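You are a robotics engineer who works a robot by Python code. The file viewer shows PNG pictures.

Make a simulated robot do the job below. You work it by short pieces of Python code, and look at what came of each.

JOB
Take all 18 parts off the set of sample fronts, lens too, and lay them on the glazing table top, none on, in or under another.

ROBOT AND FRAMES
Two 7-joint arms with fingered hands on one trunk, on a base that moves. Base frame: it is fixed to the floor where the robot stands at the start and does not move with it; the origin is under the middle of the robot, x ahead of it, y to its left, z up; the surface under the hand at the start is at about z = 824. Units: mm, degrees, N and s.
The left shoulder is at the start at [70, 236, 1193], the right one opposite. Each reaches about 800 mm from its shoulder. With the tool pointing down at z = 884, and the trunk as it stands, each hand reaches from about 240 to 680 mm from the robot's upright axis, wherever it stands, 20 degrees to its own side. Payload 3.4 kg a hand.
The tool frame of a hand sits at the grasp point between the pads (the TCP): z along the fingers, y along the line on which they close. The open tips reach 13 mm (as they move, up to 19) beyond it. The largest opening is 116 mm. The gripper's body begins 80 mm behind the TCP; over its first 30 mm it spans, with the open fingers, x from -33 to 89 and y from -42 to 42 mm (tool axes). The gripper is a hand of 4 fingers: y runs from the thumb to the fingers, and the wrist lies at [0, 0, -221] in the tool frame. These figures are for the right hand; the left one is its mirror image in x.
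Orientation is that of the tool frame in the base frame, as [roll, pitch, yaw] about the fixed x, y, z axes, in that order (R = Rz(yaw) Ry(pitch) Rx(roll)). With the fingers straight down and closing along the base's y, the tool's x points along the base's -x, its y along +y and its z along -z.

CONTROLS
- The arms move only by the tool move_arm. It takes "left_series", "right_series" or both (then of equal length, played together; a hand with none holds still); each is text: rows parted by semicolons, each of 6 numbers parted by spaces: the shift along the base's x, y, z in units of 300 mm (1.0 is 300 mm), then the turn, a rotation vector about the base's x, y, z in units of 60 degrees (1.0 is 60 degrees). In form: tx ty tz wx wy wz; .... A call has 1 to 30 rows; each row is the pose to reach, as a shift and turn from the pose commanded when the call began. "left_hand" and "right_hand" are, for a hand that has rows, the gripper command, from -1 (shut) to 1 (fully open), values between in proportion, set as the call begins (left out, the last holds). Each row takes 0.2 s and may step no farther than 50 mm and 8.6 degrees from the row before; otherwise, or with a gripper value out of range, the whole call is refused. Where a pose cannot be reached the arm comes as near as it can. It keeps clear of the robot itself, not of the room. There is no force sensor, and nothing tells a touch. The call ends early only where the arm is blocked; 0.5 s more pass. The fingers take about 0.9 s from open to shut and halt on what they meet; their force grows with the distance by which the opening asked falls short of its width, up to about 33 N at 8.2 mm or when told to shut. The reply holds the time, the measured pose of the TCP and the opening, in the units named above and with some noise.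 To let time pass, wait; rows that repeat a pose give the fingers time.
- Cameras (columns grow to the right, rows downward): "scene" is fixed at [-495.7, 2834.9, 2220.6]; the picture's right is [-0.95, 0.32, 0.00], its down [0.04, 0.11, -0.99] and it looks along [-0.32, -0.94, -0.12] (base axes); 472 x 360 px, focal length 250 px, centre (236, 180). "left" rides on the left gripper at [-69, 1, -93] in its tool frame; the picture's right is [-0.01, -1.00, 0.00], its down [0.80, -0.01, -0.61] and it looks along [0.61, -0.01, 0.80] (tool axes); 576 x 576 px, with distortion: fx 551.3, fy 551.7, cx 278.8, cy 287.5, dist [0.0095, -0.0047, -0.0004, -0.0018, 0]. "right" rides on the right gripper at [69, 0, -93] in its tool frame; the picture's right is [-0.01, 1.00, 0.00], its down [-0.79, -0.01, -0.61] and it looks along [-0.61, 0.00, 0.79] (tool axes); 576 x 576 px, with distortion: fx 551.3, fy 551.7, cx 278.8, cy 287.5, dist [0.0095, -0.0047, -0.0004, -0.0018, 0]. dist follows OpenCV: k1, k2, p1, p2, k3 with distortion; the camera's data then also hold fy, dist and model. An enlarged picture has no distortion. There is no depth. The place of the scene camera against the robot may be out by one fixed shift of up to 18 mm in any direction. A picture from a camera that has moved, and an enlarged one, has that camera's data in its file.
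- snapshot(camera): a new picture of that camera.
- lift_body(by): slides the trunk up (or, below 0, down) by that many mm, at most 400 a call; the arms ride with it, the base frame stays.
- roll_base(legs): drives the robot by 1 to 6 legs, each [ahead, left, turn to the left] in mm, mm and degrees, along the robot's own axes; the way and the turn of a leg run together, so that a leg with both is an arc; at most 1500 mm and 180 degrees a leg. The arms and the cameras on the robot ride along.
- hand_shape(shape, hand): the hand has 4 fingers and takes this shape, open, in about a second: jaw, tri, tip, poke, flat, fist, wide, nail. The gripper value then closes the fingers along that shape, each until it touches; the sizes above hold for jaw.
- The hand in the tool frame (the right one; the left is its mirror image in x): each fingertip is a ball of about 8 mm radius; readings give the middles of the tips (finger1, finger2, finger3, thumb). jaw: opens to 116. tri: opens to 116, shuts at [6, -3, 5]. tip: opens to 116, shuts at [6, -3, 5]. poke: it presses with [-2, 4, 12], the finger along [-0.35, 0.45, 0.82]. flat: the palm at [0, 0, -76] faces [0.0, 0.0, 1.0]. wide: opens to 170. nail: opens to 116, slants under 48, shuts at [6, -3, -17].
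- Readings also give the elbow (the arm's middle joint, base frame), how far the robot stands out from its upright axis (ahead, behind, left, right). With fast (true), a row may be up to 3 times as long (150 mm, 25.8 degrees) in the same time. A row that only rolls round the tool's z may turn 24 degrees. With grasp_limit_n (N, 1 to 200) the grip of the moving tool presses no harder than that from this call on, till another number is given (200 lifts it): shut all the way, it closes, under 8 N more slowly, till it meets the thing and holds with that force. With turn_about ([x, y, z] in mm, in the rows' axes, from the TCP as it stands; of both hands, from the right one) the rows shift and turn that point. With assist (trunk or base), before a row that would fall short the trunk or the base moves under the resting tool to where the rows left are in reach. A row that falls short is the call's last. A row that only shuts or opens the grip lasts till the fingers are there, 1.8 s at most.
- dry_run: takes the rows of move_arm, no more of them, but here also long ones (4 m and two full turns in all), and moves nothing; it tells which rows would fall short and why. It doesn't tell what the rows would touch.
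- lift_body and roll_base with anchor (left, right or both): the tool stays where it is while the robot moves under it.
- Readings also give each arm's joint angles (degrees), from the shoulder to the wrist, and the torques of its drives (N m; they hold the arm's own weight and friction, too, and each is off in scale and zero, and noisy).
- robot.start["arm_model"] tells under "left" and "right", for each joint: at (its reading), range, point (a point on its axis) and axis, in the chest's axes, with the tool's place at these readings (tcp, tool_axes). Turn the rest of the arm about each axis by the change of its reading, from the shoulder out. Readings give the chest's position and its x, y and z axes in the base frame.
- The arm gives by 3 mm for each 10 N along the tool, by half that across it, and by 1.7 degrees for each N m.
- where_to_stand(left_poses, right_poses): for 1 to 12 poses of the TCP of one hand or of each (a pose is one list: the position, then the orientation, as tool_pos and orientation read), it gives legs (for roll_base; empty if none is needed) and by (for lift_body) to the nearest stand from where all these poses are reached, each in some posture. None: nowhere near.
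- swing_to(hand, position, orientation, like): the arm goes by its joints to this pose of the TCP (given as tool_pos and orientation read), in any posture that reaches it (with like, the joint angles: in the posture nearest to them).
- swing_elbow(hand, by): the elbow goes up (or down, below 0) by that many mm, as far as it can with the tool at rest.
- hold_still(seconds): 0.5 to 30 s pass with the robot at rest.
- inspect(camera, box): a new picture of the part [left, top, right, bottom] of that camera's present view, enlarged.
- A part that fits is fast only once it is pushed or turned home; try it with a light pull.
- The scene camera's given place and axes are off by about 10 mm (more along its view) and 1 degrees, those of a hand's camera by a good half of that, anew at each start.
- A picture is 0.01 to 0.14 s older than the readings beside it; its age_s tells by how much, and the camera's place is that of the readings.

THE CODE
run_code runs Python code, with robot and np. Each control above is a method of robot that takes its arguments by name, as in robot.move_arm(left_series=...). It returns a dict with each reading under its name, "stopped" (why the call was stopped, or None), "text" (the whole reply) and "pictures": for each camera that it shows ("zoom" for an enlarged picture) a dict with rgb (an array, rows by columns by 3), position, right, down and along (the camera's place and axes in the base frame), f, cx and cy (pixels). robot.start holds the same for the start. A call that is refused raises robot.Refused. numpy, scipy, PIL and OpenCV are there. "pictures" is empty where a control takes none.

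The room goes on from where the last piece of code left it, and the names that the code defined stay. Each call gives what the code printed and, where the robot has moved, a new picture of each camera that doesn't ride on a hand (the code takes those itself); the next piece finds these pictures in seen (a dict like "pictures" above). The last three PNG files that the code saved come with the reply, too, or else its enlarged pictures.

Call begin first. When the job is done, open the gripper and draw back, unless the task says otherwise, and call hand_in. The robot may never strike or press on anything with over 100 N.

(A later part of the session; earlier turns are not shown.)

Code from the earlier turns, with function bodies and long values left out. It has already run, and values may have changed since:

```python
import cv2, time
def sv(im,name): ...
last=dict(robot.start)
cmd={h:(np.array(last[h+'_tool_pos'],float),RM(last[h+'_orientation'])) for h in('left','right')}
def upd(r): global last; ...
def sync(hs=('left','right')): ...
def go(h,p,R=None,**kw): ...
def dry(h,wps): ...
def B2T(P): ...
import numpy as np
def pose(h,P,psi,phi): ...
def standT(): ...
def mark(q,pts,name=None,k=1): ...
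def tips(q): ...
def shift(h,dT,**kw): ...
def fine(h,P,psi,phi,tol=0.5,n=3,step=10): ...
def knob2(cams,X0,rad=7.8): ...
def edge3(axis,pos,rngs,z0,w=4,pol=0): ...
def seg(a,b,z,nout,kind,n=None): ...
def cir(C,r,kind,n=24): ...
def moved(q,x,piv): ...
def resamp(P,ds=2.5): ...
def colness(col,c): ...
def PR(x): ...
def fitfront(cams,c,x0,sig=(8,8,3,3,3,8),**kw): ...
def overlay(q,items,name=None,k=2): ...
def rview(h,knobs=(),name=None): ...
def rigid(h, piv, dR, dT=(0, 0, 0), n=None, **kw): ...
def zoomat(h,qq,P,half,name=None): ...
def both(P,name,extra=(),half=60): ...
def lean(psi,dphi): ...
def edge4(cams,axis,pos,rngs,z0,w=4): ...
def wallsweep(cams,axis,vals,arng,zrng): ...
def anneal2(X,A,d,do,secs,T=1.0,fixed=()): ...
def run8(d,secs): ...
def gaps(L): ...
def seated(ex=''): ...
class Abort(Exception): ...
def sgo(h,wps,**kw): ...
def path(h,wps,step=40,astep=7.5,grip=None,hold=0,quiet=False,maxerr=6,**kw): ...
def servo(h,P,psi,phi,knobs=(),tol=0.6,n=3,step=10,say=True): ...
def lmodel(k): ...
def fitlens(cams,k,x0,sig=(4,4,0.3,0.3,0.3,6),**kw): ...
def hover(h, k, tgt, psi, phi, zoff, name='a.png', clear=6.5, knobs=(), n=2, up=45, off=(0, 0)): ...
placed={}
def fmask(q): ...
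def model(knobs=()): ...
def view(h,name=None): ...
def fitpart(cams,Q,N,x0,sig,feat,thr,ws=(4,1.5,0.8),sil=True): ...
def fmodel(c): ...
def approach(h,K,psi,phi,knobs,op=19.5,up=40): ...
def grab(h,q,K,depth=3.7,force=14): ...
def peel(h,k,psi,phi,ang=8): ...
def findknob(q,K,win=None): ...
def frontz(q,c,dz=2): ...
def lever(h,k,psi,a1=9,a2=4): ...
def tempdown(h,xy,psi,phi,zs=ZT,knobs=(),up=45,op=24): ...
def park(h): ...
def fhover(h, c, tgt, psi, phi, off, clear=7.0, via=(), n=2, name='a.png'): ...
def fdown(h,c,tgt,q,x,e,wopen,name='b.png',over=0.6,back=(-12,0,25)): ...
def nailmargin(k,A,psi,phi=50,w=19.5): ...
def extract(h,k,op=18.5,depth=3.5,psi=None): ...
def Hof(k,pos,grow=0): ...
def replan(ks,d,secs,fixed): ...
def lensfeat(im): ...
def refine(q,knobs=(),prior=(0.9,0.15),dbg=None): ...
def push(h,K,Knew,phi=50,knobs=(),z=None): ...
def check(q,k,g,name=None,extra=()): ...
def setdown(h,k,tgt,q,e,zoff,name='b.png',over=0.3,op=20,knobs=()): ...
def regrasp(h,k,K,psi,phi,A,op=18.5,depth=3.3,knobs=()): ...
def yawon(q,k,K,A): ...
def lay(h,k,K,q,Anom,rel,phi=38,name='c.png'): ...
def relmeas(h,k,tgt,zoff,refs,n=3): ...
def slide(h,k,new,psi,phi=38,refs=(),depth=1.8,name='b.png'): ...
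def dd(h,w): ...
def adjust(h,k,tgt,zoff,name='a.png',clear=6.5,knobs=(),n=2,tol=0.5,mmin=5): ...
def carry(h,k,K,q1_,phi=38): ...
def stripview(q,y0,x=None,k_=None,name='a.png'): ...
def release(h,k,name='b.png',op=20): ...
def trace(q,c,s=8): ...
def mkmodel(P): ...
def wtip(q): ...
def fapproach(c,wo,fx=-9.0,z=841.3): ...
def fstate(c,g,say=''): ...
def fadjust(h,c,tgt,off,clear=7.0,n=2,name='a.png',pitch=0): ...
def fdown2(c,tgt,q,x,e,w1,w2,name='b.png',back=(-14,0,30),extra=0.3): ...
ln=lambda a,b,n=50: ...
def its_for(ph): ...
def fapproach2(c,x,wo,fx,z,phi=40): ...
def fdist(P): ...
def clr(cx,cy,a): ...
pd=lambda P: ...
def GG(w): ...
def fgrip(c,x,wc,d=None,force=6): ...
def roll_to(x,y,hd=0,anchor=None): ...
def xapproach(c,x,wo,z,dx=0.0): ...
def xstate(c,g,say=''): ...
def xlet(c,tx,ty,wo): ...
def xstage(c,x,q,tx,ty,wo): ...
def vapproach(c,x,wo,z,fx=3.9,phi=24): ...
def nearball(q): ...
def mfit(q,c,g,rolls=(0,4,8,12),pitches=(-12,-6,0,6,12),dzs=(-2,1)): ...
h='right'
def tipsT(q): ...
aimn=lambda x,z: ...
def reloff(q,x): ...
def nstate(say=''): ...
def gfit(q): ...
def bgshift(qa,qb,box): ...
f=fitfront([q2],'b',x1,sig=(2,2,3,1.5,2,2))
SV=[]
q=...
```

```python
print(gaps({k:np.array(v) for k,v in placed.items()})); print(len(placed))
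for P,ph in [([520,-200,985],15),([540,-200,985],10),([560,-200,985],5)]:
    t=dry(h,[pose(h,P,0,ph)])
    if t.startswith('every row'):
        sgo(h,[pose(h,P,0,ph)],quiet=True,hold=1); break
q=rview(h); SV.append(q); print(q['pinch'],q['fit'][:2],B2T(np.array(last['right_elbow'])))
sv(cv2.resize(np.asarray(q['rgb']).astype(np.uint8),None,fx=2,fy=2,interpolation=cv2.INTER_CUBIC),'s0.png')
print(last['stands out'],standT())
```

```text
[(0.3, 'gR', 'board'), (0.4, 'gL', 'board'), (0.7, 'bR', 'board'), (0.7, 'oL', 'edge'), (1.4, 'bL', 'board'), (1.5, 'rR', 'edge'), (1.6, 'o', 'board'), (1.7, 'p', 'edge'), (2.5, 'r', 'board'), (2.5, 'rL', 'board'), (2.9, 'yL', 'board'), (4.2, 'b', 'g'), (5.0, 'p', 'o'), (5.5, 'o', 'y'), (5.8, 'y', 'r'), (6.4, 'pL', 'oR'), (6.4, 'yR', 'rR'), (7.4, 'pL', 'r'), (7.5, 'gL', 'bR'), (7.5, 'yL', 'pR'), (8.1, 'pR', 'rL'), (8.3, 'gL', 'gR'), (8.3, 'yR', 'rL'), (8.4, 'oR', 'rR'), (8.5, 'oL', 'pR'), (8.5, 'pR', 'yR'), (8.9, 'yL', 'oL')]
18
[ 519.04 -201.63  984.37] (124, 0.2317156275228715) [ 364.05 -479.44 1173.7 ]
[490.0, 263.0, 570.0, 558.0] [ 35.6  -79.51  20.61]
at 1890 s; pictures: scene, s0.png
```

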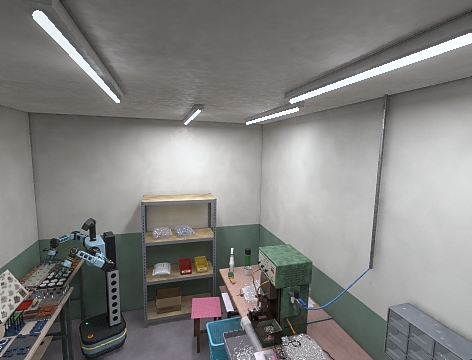

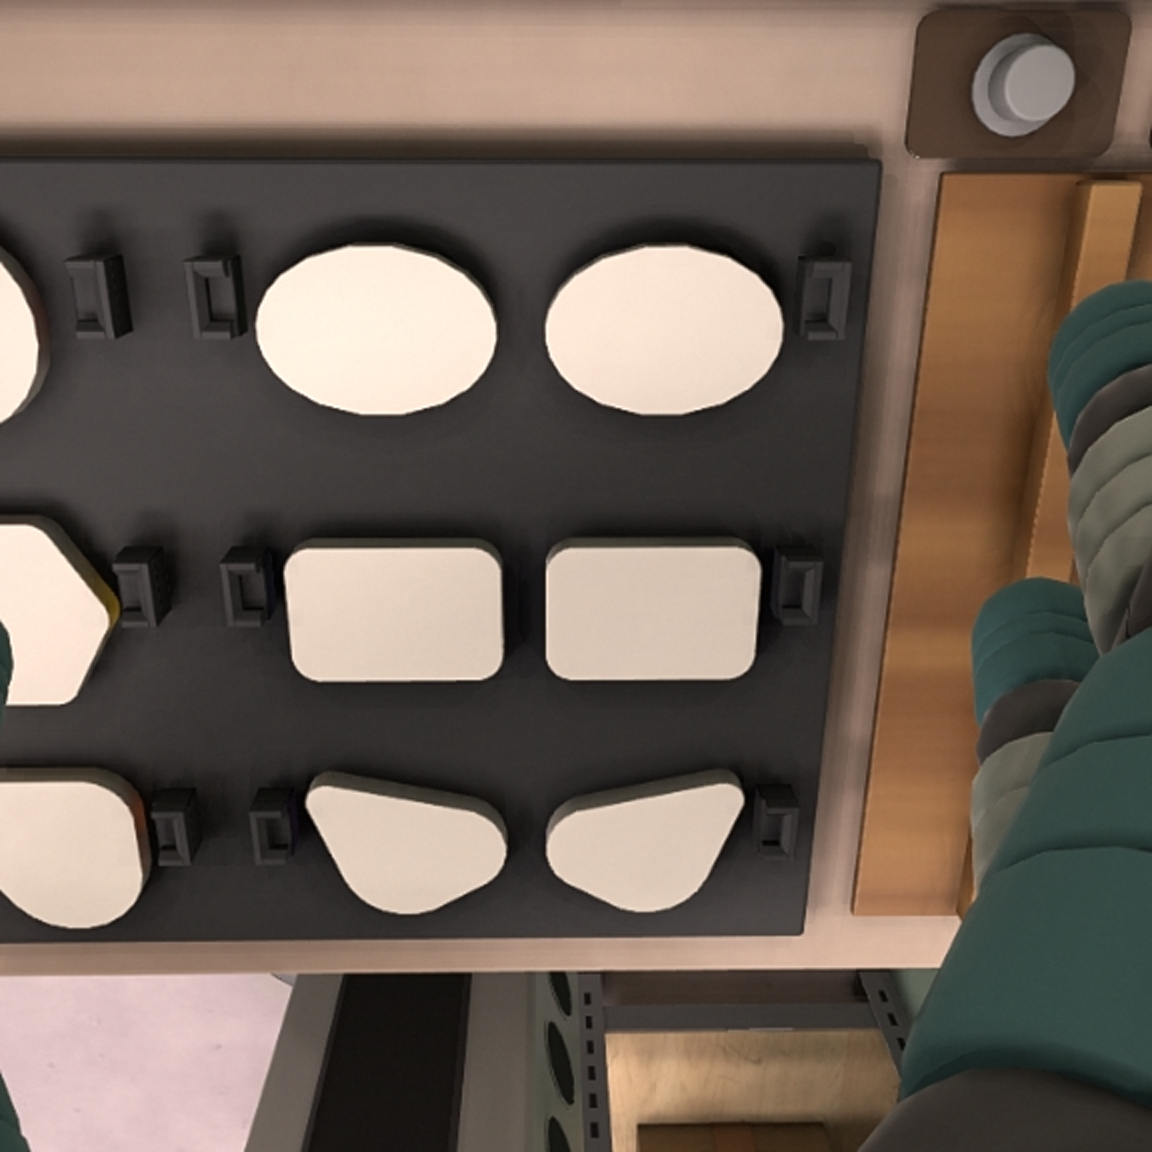

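```python
w=[pose(h,[580,-260,970],-30,30),pose(h,[595,-370,940],-70,50),pose(h,[595,-390,930],-85,55)]
t=dry(h,w); print(t[:300])
if t.startswith('every row'):
    sgo(h,w,quiet=True,hold=1); q=rview(h); print(q['pinch'],q['fit'][:2],B2T(np.array(last['right_elbow'])))
    sv(cv2.resize(np.asarray(q['rgb']).astype(np.uint8),None,fx=2,fy=2,interpolation=cv2.INTER_CUBIC),'s0.png')
```

```text
every row is in reach
right fingertips at the last pose, as now bent (base frame): [[510.0, -443.0, 960.0], [509.0, -421.0, 929.0], [641.0, -414.0, 929.0], [642.0, -437.0, 960.0]]
[ 594.73 -389.87  929.97] (125, 0.170578492576589) [ 399.17 -447.24 1168.4 ]
at 1894 s; pictures: scene, s0.png
```

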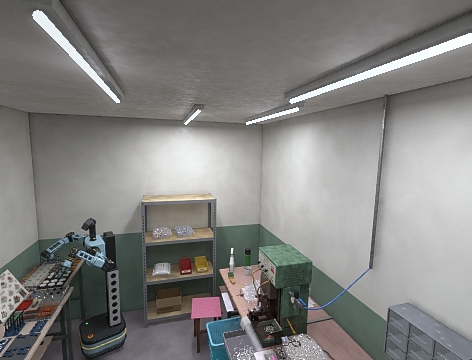

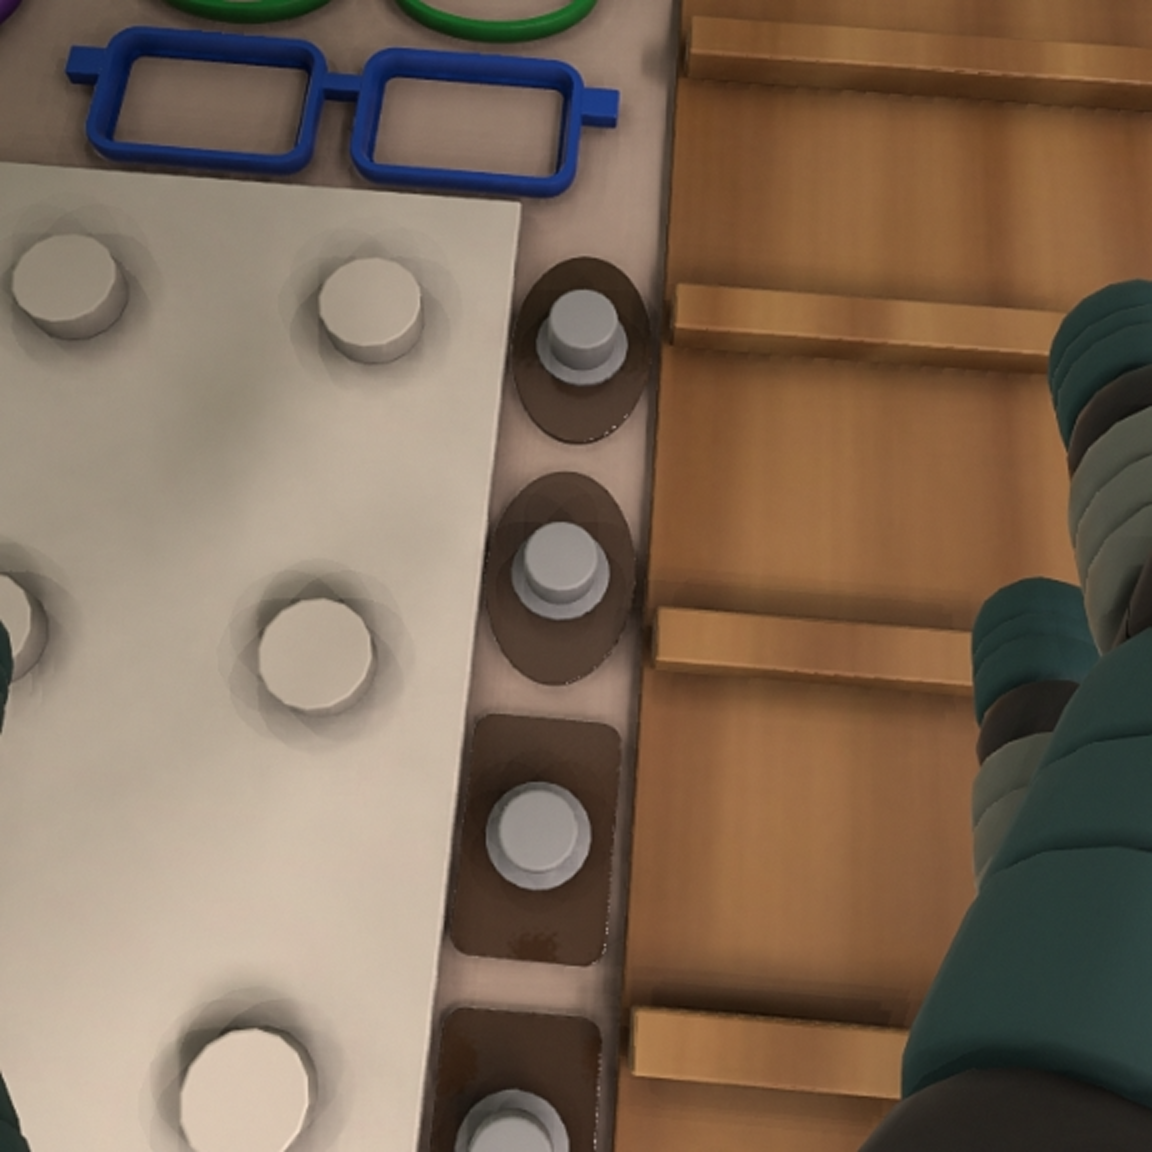

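```python
w=[pose(h,[580,-300,990],-40,35),pose(h,[520,-200,1020],0,15),pose(h,[440,-110,1050],20,5)]
t=dry(h,w); print(t[:300])
sgo(h,w if t.startswith('every row') else w[:2],quiet=True,hold=1,grip=1)
go('left',cmd['left'][0],grip=1,hold=2,quiet=True)
print('R',B2T(np.array(last['right_tool_pos'])),last['right_grip_width'],'L',B2T(np.array(last['left_tool_pos'])),last['left_grip_width'])
s0=np.asarray(robot.start['pictures']['scene']['rgb']).astype(np.uint8); s1=np.asarray(robot.snapshot(camera='scene')['pictures']['scene']['rgb']).astype(np.uint8)
crop=lambda s: cv2.resize(s[190:360,0:230],None,fx=4,fy=4,interpolation=cv2.INTER_CUBIC)
sv(np.hstack([crop(s0),crop(s1)]),'s0.png')
z=robot.inspect(camera='scene',box=[0,225,130,355])['pictures']['zoom']; sv(cv2.resize(np.asarray(z['rgb']).astype(np.uint8),None,fx=2,fy=2),'s1.png')
```

```text
every row is in reach
right fingertips at the last pose, as now bent (base frame): [[490.0, -182.0, 1052.0], [454.0, -193.0, 1048.0], [414.0, -68.0, 1050.0], [450.0, -56.0, 1052.0]]
R [ 456.81 -101.53 1054.8 ] 116.1 L [ 243.3   427.07 1116.5 ] 115.7
at 1899 s; pictures: scene, s0.png, s1.png
```

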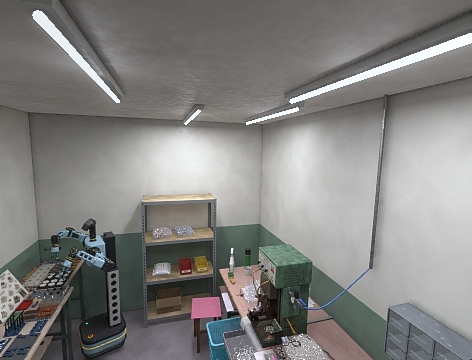

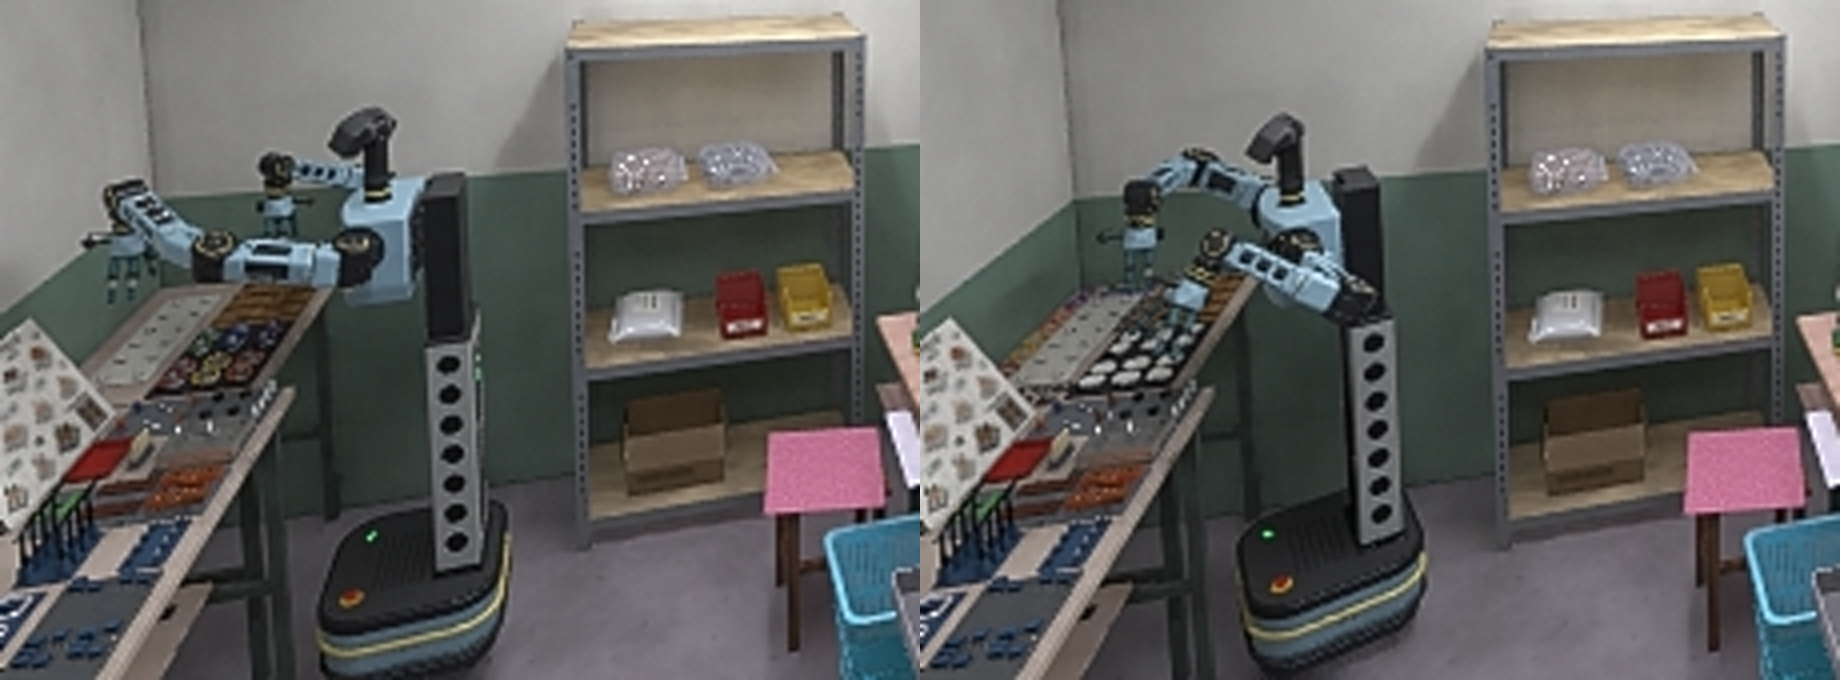

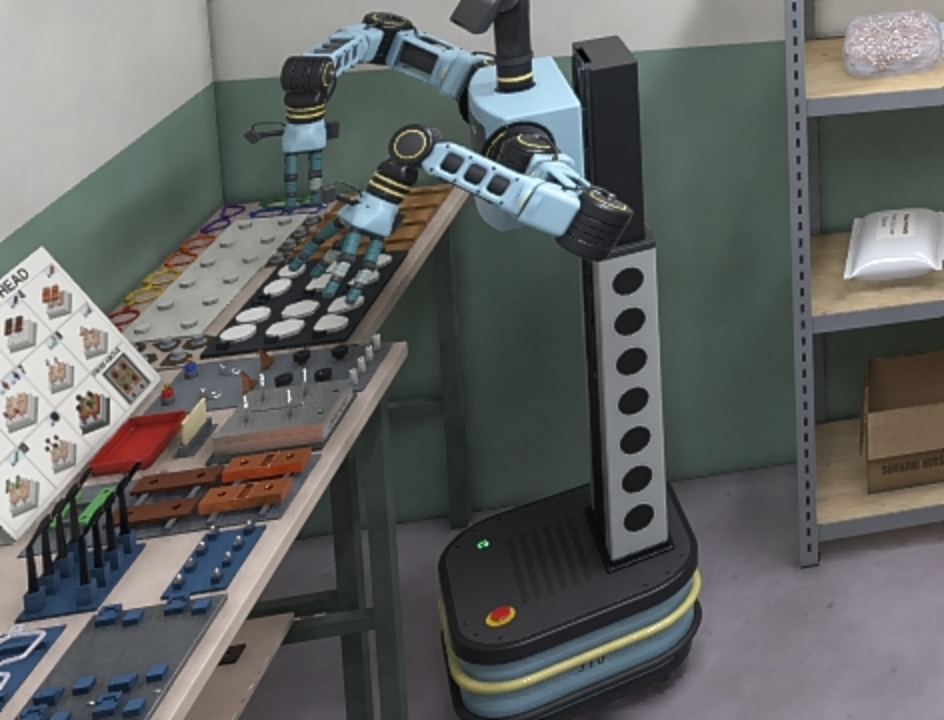

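Request:
hand_in()

```text
Handed in.
```

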